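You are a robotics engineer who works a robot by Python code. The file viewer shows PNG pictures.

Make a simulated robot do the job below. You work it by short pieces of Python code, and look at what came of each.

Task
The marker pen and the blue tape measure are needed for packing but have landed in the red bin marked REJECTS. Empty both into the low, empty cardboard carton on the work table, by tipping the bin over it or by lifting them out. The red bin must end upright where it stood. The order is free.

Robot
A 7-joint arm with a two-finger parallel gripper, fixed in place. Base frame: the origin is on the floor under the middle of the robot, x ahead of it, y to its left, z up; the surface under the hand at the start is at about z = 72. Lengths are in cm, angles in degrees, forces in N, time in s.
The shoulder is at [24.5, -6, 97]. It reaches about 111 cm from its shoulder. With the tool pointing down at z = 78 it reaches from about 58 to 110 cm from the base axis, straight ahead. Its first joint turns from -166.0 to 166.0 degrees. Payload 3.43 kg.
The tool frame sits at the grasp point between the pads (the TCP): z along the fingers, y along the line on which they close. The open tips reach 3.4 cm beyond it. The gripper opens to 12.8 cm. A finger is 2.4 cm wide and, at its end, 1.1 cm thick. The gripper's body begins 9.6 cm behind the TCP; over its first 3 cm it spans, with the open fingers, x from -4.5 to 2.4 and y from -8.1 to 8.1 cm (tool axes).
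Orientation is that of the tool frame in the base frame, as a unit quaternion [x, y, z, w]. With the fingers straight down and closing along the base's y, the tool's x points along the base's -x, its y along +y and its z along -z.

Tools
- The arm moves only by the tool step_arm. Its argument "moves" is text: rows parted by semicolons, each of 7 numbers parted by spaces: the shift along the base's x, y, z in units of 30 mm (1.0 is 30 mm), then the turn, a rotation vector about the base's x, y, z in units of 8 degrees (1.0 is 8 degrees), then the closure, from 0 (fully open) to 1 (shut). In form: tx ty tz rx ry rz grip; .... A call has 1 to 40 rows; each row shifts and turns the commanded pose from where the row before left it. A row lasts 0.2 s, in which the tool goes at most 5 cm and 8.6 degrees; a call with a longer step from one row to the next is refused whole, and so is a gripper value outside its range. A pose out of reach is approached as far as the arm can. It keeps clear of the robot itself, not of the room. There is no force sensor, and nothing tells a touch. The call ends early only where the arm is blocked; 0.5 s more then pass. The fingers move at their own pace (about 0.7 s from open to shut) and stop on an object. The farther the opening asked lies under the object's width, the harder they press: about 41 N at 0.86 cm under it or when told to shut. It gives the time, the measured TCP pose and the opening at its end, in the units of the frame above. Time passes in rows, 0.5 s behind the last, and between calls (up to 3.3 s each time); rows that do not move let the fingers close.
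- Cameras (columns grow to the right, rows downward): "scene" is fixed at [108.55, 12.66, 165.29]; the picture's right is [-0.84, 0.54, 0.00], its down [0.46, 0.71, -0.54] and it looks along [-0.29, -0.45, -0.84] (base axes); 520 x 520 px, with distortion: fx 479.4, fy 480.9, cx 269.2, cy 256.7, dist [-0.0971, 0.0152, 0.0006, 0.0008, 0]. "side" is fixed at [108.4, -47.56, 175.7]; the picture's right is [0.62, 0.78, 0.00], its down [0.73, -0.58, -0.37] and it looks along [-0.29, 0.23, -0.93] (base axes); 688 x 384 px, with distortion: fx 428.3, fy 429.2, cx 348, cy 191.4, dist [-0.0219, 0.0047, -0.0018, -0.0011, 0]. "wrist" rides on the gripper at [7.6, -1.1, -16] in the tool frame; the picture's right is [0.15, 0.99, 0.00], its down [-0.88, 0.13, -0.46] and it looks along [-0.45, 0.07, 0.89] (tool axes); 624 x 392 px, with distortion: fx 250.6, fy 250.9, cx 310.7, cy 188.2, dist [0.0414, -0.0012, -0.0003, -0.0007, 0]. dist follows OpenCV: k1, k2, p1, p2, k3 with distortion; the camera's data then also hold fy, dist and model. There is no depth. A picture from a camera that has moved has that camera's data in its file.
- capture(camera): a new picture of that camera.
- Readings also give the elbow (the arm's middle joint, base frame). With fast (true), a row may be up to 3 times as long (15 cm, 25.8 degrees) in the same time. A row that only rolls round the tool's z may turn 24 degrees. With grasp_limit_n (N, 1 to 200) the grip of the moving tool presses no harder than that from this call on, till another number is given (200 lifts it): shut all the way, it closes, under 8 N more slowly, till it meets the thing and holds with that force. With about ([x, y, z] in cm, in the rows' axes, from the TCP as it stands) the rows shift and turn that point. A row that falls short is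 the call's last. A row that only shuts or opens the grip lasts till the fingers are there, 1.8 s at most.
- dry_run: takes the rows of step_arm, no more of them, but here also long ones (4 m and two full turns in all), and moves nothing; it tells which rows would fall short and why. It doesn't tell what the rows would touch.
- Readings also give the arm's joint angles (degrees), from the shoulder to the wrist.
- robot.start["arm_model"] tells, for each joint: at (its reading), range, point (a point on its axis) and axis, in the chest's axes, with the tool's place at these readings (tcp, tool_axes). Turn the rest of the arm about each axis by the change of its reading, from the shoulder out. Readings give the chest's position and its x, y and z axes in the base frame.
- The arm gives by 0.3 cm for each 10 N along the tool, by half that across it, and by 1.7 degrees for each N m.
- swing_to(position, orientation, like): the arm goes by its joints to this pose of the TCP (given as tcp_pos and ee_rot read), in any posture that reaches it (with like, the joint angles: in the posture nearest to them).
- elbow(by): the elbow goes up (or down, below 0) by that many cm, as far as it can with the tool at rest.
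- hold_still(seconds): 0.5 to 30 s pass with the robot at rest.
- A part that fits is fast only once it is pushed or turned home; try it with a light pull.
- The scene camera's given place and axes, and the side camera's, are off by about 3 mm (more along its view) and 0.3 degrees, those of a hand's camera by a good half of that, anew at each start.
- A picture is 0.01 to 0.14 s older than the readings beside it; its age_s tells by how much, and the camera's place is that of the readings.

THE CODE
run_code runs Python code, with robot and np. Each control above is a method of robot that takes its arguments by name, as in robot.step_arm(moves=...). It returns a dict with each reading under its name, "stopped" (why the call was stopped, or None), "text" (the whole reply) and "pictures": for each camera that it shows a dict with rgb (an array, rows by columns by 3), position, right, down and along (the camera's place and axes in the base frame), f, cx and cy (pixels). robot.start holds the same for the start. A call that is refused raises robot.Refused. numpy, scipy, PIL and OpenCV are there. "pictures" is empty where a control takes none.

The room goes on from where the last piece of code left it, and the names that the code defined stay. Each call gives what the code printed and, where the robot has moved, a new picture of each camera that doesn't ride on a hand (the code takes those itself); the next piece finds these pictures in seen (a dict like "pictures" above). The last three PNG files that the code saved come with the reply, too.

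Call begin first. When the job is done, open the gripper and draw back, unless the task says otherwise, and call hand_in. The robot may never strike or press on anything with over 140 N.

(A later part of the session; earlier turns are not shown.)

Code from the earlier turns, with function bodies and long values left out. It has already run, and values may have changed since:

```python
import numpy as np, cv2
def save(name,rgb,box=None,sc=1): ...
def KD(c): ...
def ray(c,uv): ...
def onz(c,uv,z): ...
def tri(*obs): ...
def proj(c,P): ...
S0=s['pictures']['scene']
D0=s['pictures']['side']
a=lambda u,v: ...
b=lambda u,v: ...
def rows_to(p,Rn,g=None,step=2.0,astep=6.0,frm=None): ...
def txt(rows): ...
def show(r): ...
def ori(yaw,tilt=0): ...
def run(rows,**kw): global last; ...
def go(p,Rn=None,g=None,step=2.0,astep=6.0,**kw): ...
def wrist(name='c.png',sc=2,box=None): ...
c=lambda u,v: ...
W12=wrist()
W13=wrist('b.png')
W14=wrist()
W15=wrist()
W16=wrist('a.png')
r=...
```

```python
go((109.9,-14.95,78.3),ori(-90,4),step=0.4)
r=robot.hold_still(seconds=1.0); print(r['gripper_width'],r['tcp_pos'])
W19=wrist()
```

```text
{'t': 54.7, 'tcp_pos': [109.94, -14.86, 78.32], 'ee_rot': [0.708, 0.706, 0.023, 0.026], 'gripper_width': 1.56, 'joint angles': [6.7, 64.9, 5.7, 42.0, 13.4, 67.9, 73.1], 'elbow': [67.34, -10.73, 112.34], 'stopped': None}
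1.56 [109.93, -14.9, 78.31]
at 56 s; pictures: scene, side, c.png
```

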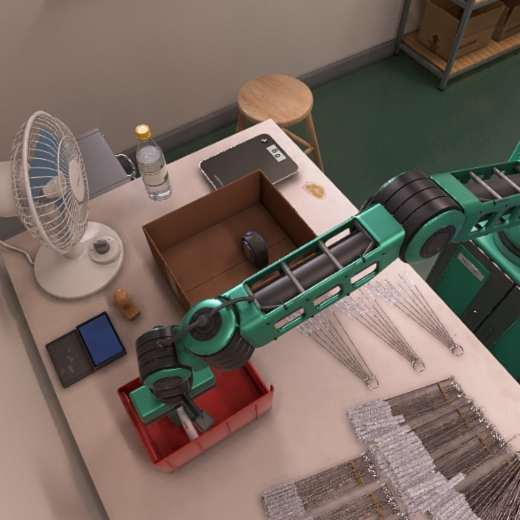

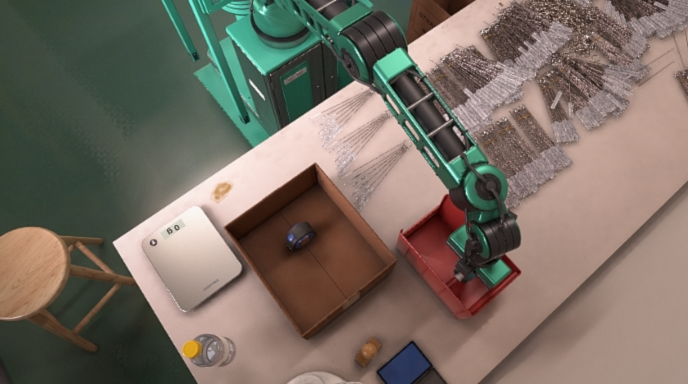

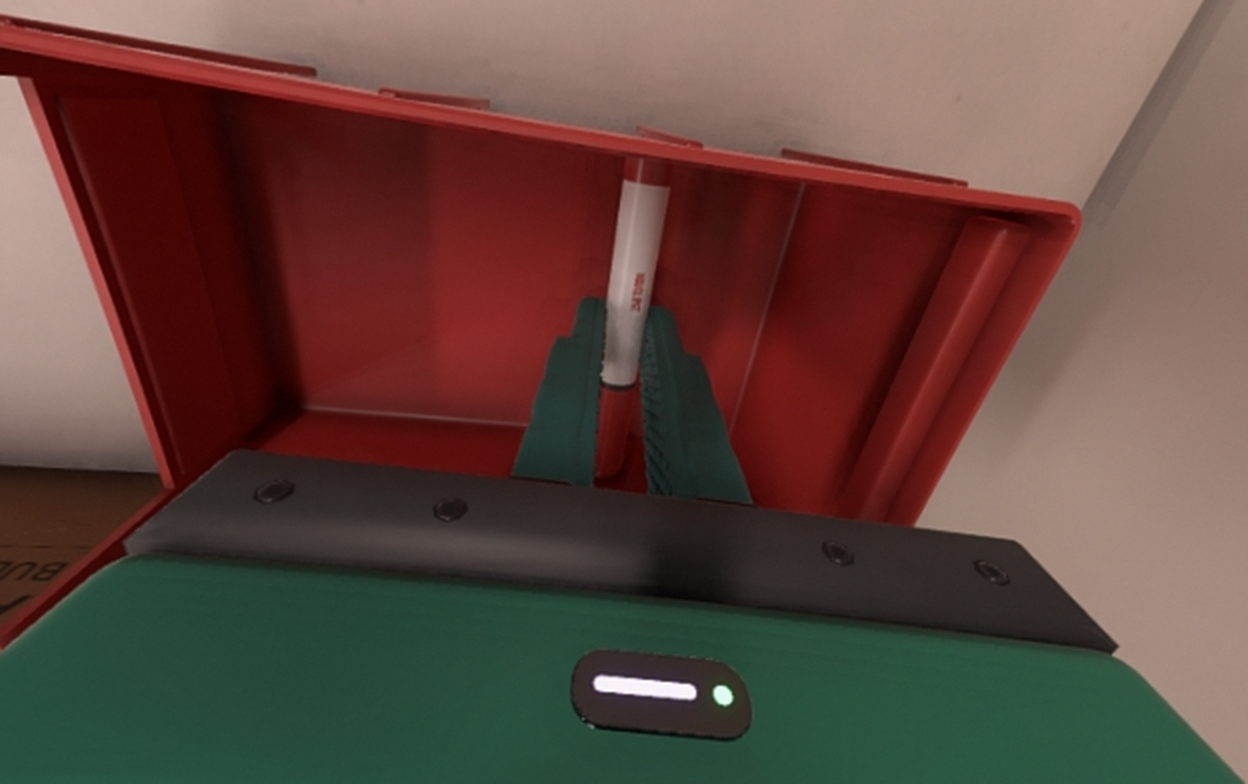

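```python
go((109.0,-14.85,79.0),ori(-70,4),step=0.5,astep=3)
go((106.5,-14.85,80.0),ori(-55,4),step=0.8,astep=4)
W20=wrist()
```

```text
{'t': 57.5, 'tcp_pos': [109.03, -15.03, 79.06], 'ee_rot': [0.572, 0.819, 0.023, 0.027], 'gripper_width': 1.56, 'joint angles': [7.1, 62.0, 3.0, 46.9, 4.1, 66.2, 60.2], 'elbow': [66.39, -11.15, 114.76], 'stopped': None}
{'t': 58.6, 'tcp_pos': [106.49, -14.7, 80.02], 'ee_rot': [0.463, 0.886, 0.017, 0.033], 'gripper_width': 1.56, 'joint angles': [6.3, 56.6, -0.5, 56.6, -1.8, 61.7, 50.3], 'elbow': [64.77, -10.56, 118.47], 'stopped': None}
at 59 s; pictures: scene, side, c.png
```

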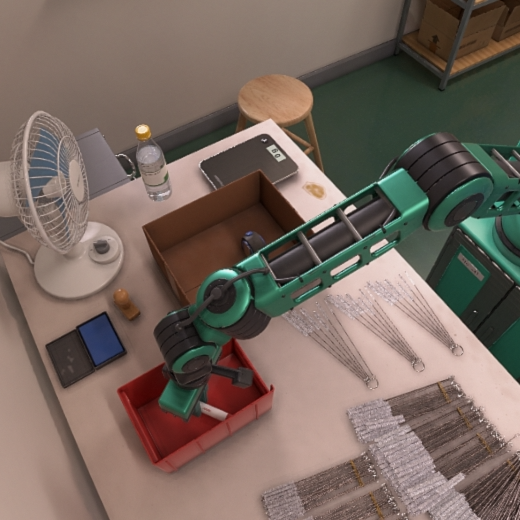

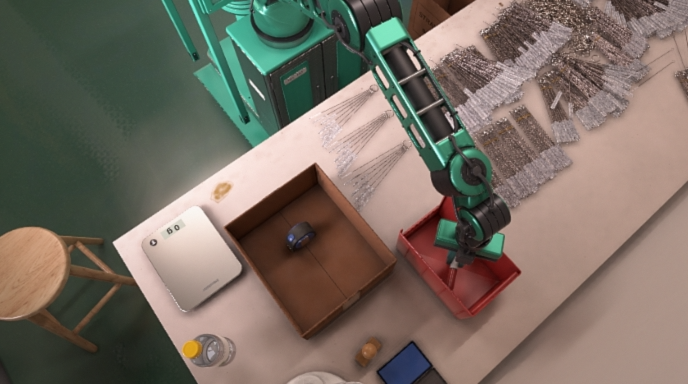

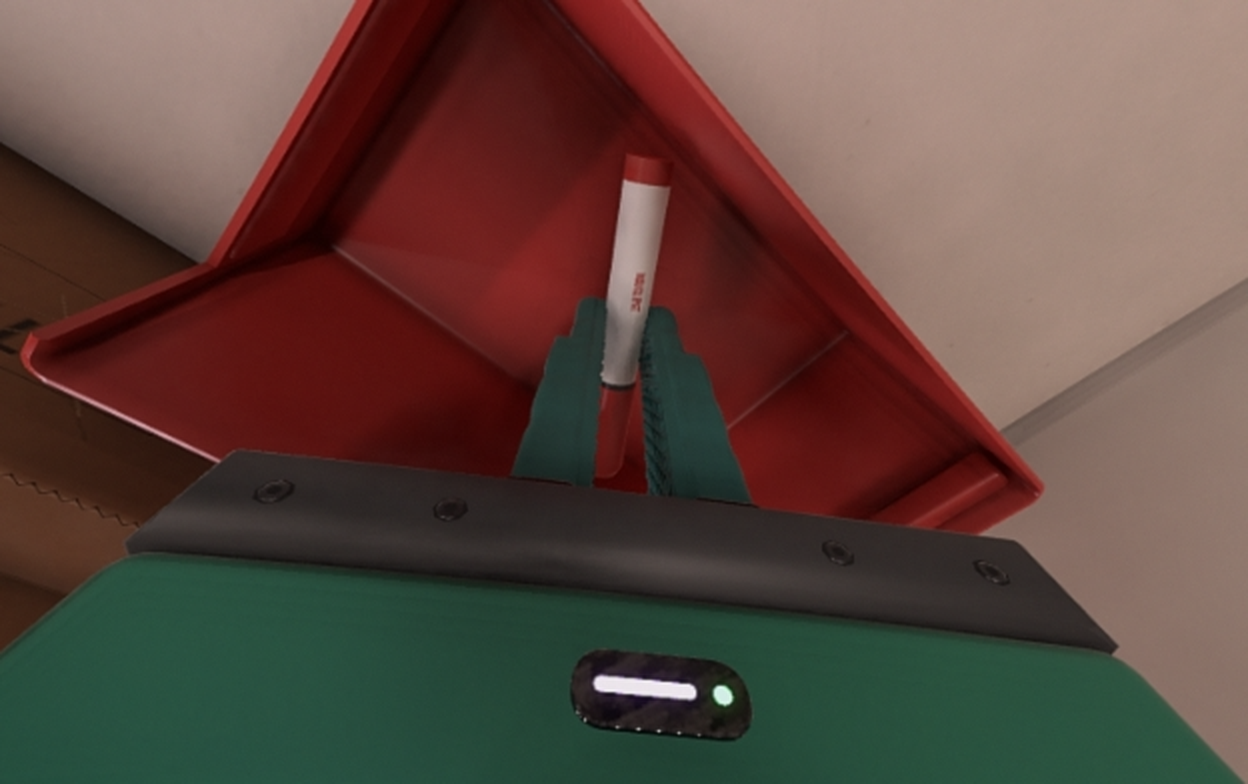

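```python
go((106.0,-14.8,94),ori(-55,4),step=1.4)
go((88,-39,94),ori(-90,0),step=2.0)
W21=wrist()
```

```text
{'t': 60.9, 'tcp_pos': [106.01, -14.86, 94.02], 'ee_rot': [0.46, 0.887, 0.016, 0.032], 'gripper_width': 1.56, 'joint angles': [6.7, 50.9, 0.3, 47.8, -1.1, 76.4, 49.3], 'elbow': [61.96, -10.18, 122.77], 'stopped': None}
{'t': 64.6, 'tcp_pos': [87.97, -39.1, 93.74], 'ee_rot': [0.706, 0.708, -0.002, 0.0], 'gripper_width': 1.56, 'joint angles': [27.8, 37.3, -1.1, 73.6, -2.5, 68.5, 63.5], 'elbow': [51.77, -20.64, 130.44], 'stopped': None}
at 65 s; pictures: scene, side, c.png
```

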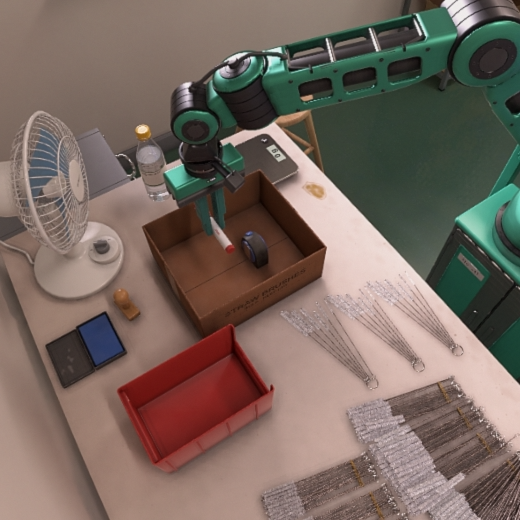

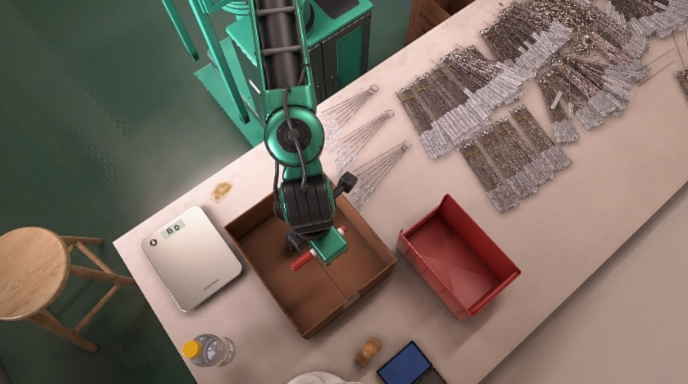

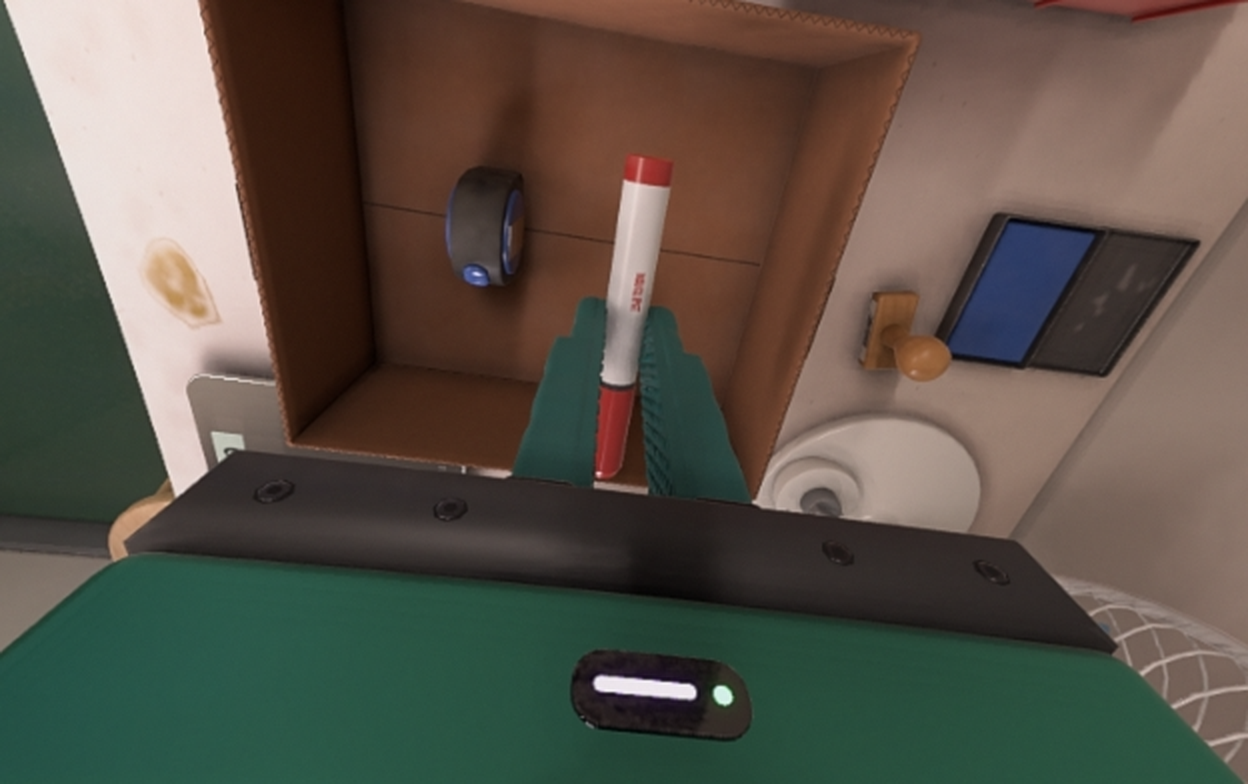

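```python
go((88,-39,78),ori(-90,0),step=1.4)
go((88,-39,76.25),ori(-90,0),step=0.4)
run([[0,0,0,0,0,0,0.7]]*4)
robot.hold_still(seconds=0.7)
W22=wrist('b.png')
go((88,-39,96),ori(-90,0),step=1.5)
W23=wrist()
```

```text
{'t': 67.6, 'tcp_pos': [87.84, -39.03, 78.27], 'ee_rot': [0.709, 0.705, 0.002, -0.002], 'gripper_width': 1.56, 'joint angles': [28.0, 45.8, -0.5, 81.5, -1.6, 52.1, 63.2], 'elbow': [56.06, -22.56, 125.82], 'stopped': None}
{'t': 69.3, 'tcp_pos': [87.94, -38.96, 76.26], 'ee_rot': [0.704, 0.71, 0.0, 0.002], 'gripper_width': 1.56, 'joint angles': [27.6, 47.1, -0.8, 82.2, -1.4, 49.8, 62.6], 'elbow': [56.25, -22.79, 125.13], 'stopped': None}
{'t': 70.4, 'tcp_pos': [87.9, -38.76, 76.17], 'ee_rot': [0.704, 0.71, 0.0, 0.002], 'gripper_width': 3.85, 'joint angles': [27.6, 47.2, -0.8, 82.1, -1.4, 49.8, 62.6], 'elbow': [56.56, -23.05, 124.8], 'stopped': None}
{'t': 74.4, 'tcp_pos': [88.15, -38.96, 95.98], 'ee_rot': [0.708, 0.706, -0.001, 0.0], 'gripper_width': 3.85, 'joint angles': [28.2, 36.6, 0.3, 71.8, -0.3, 70.8, 62.4], 'elbow': [51.46, -20.57, 131.02], 'stopped': None}
at 74 s; pictures: scene, side, b.png, c.png
```

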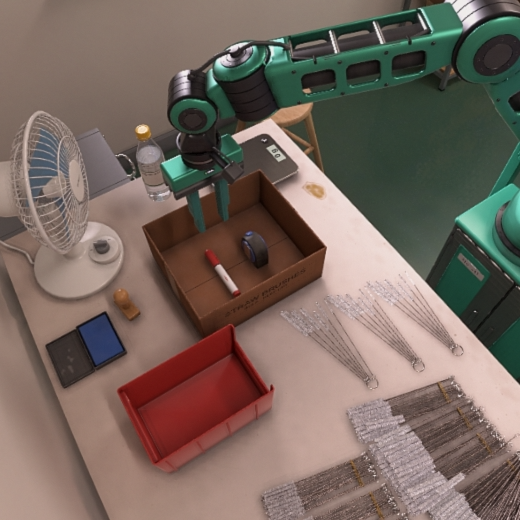

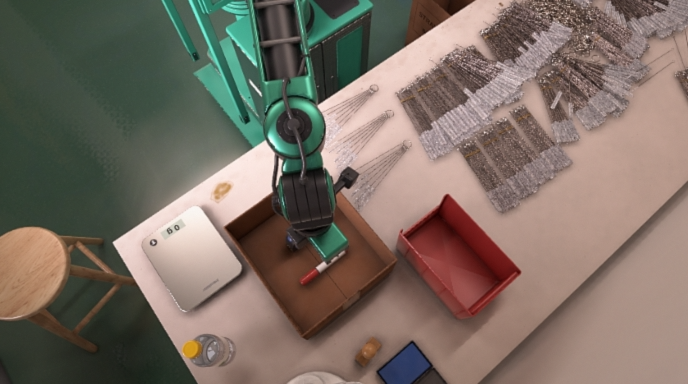

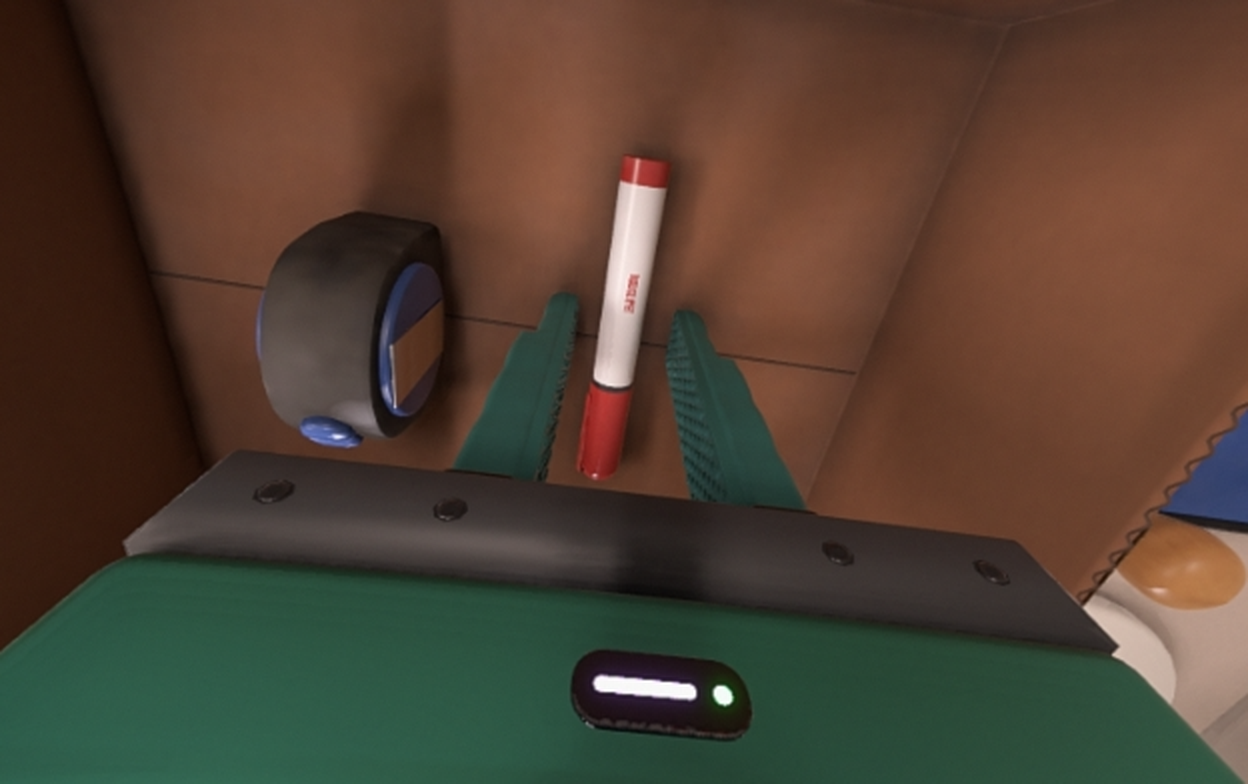

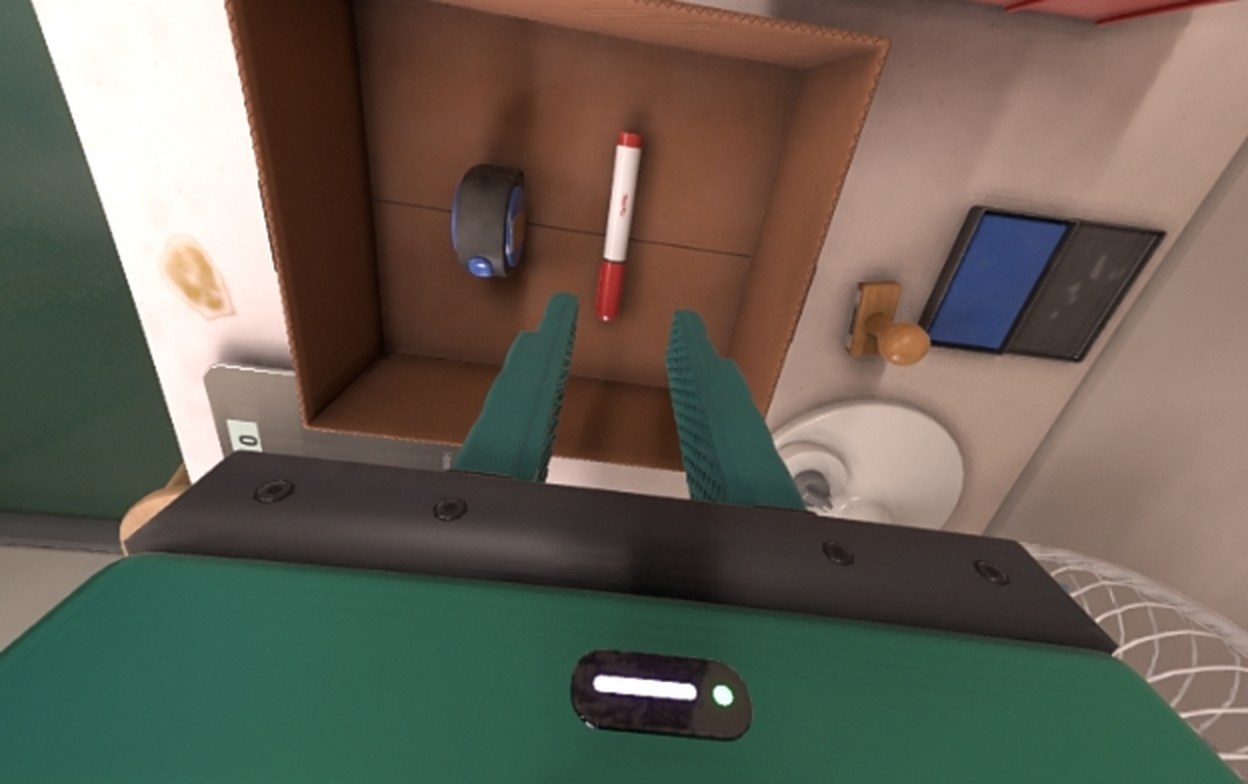

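```python
go((62,-36,112),ori(-90,0),g=0.0,step=2.2)
robot.hold_still(seconds=2)
S1=robot.capture(camera='scene')['pictures']['scene'];D1=robot.capture(camera='side')['pictures']['side']
def diff(A,B): return np.clip(np.abs(A['rgb'].astype(int)-B['rgb'].astype(int))*3,0,255).astype(np.uint8)
save('a.png',diff(S0,S1),None,1.6);save('b.png',diff(D0,D1),None,1.6)
```

```text
{'t': 77.8, 'tcp_pos': [62.07, -36.01, 112.11], 'ee_rot': [0.707, 0.707, 0.002, -0.002], 'gripper_width': 12.8, 'joint angles': [35.9, 2.8, -5.4, 99.1, -4.9, 77.6, 53.5], 'elbow': [29.54, -10.05, 142.1], 'stopped': None}
at 80 s; pictures: scene, side, a.png, b.png
```

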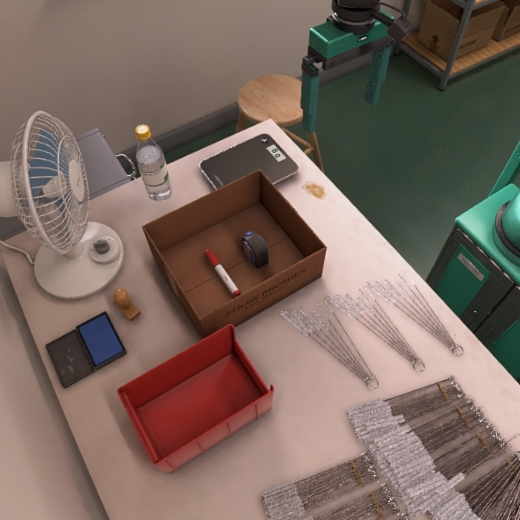

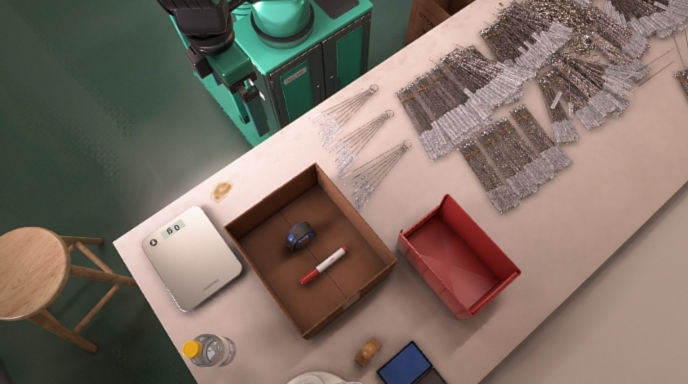

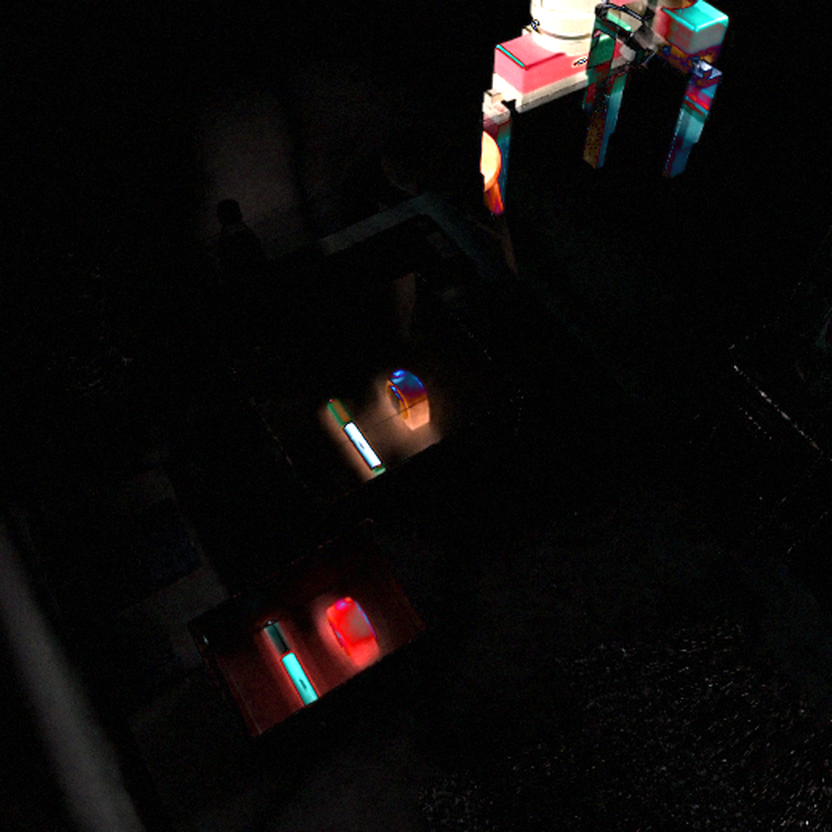

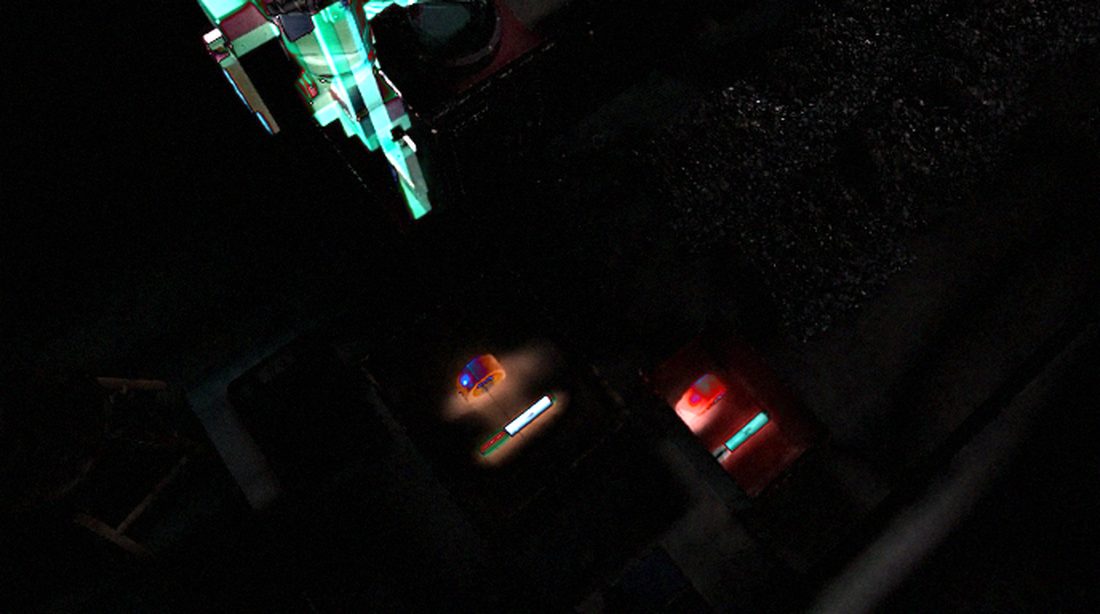

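Request:
hand_in()

```text
Handed in.
```

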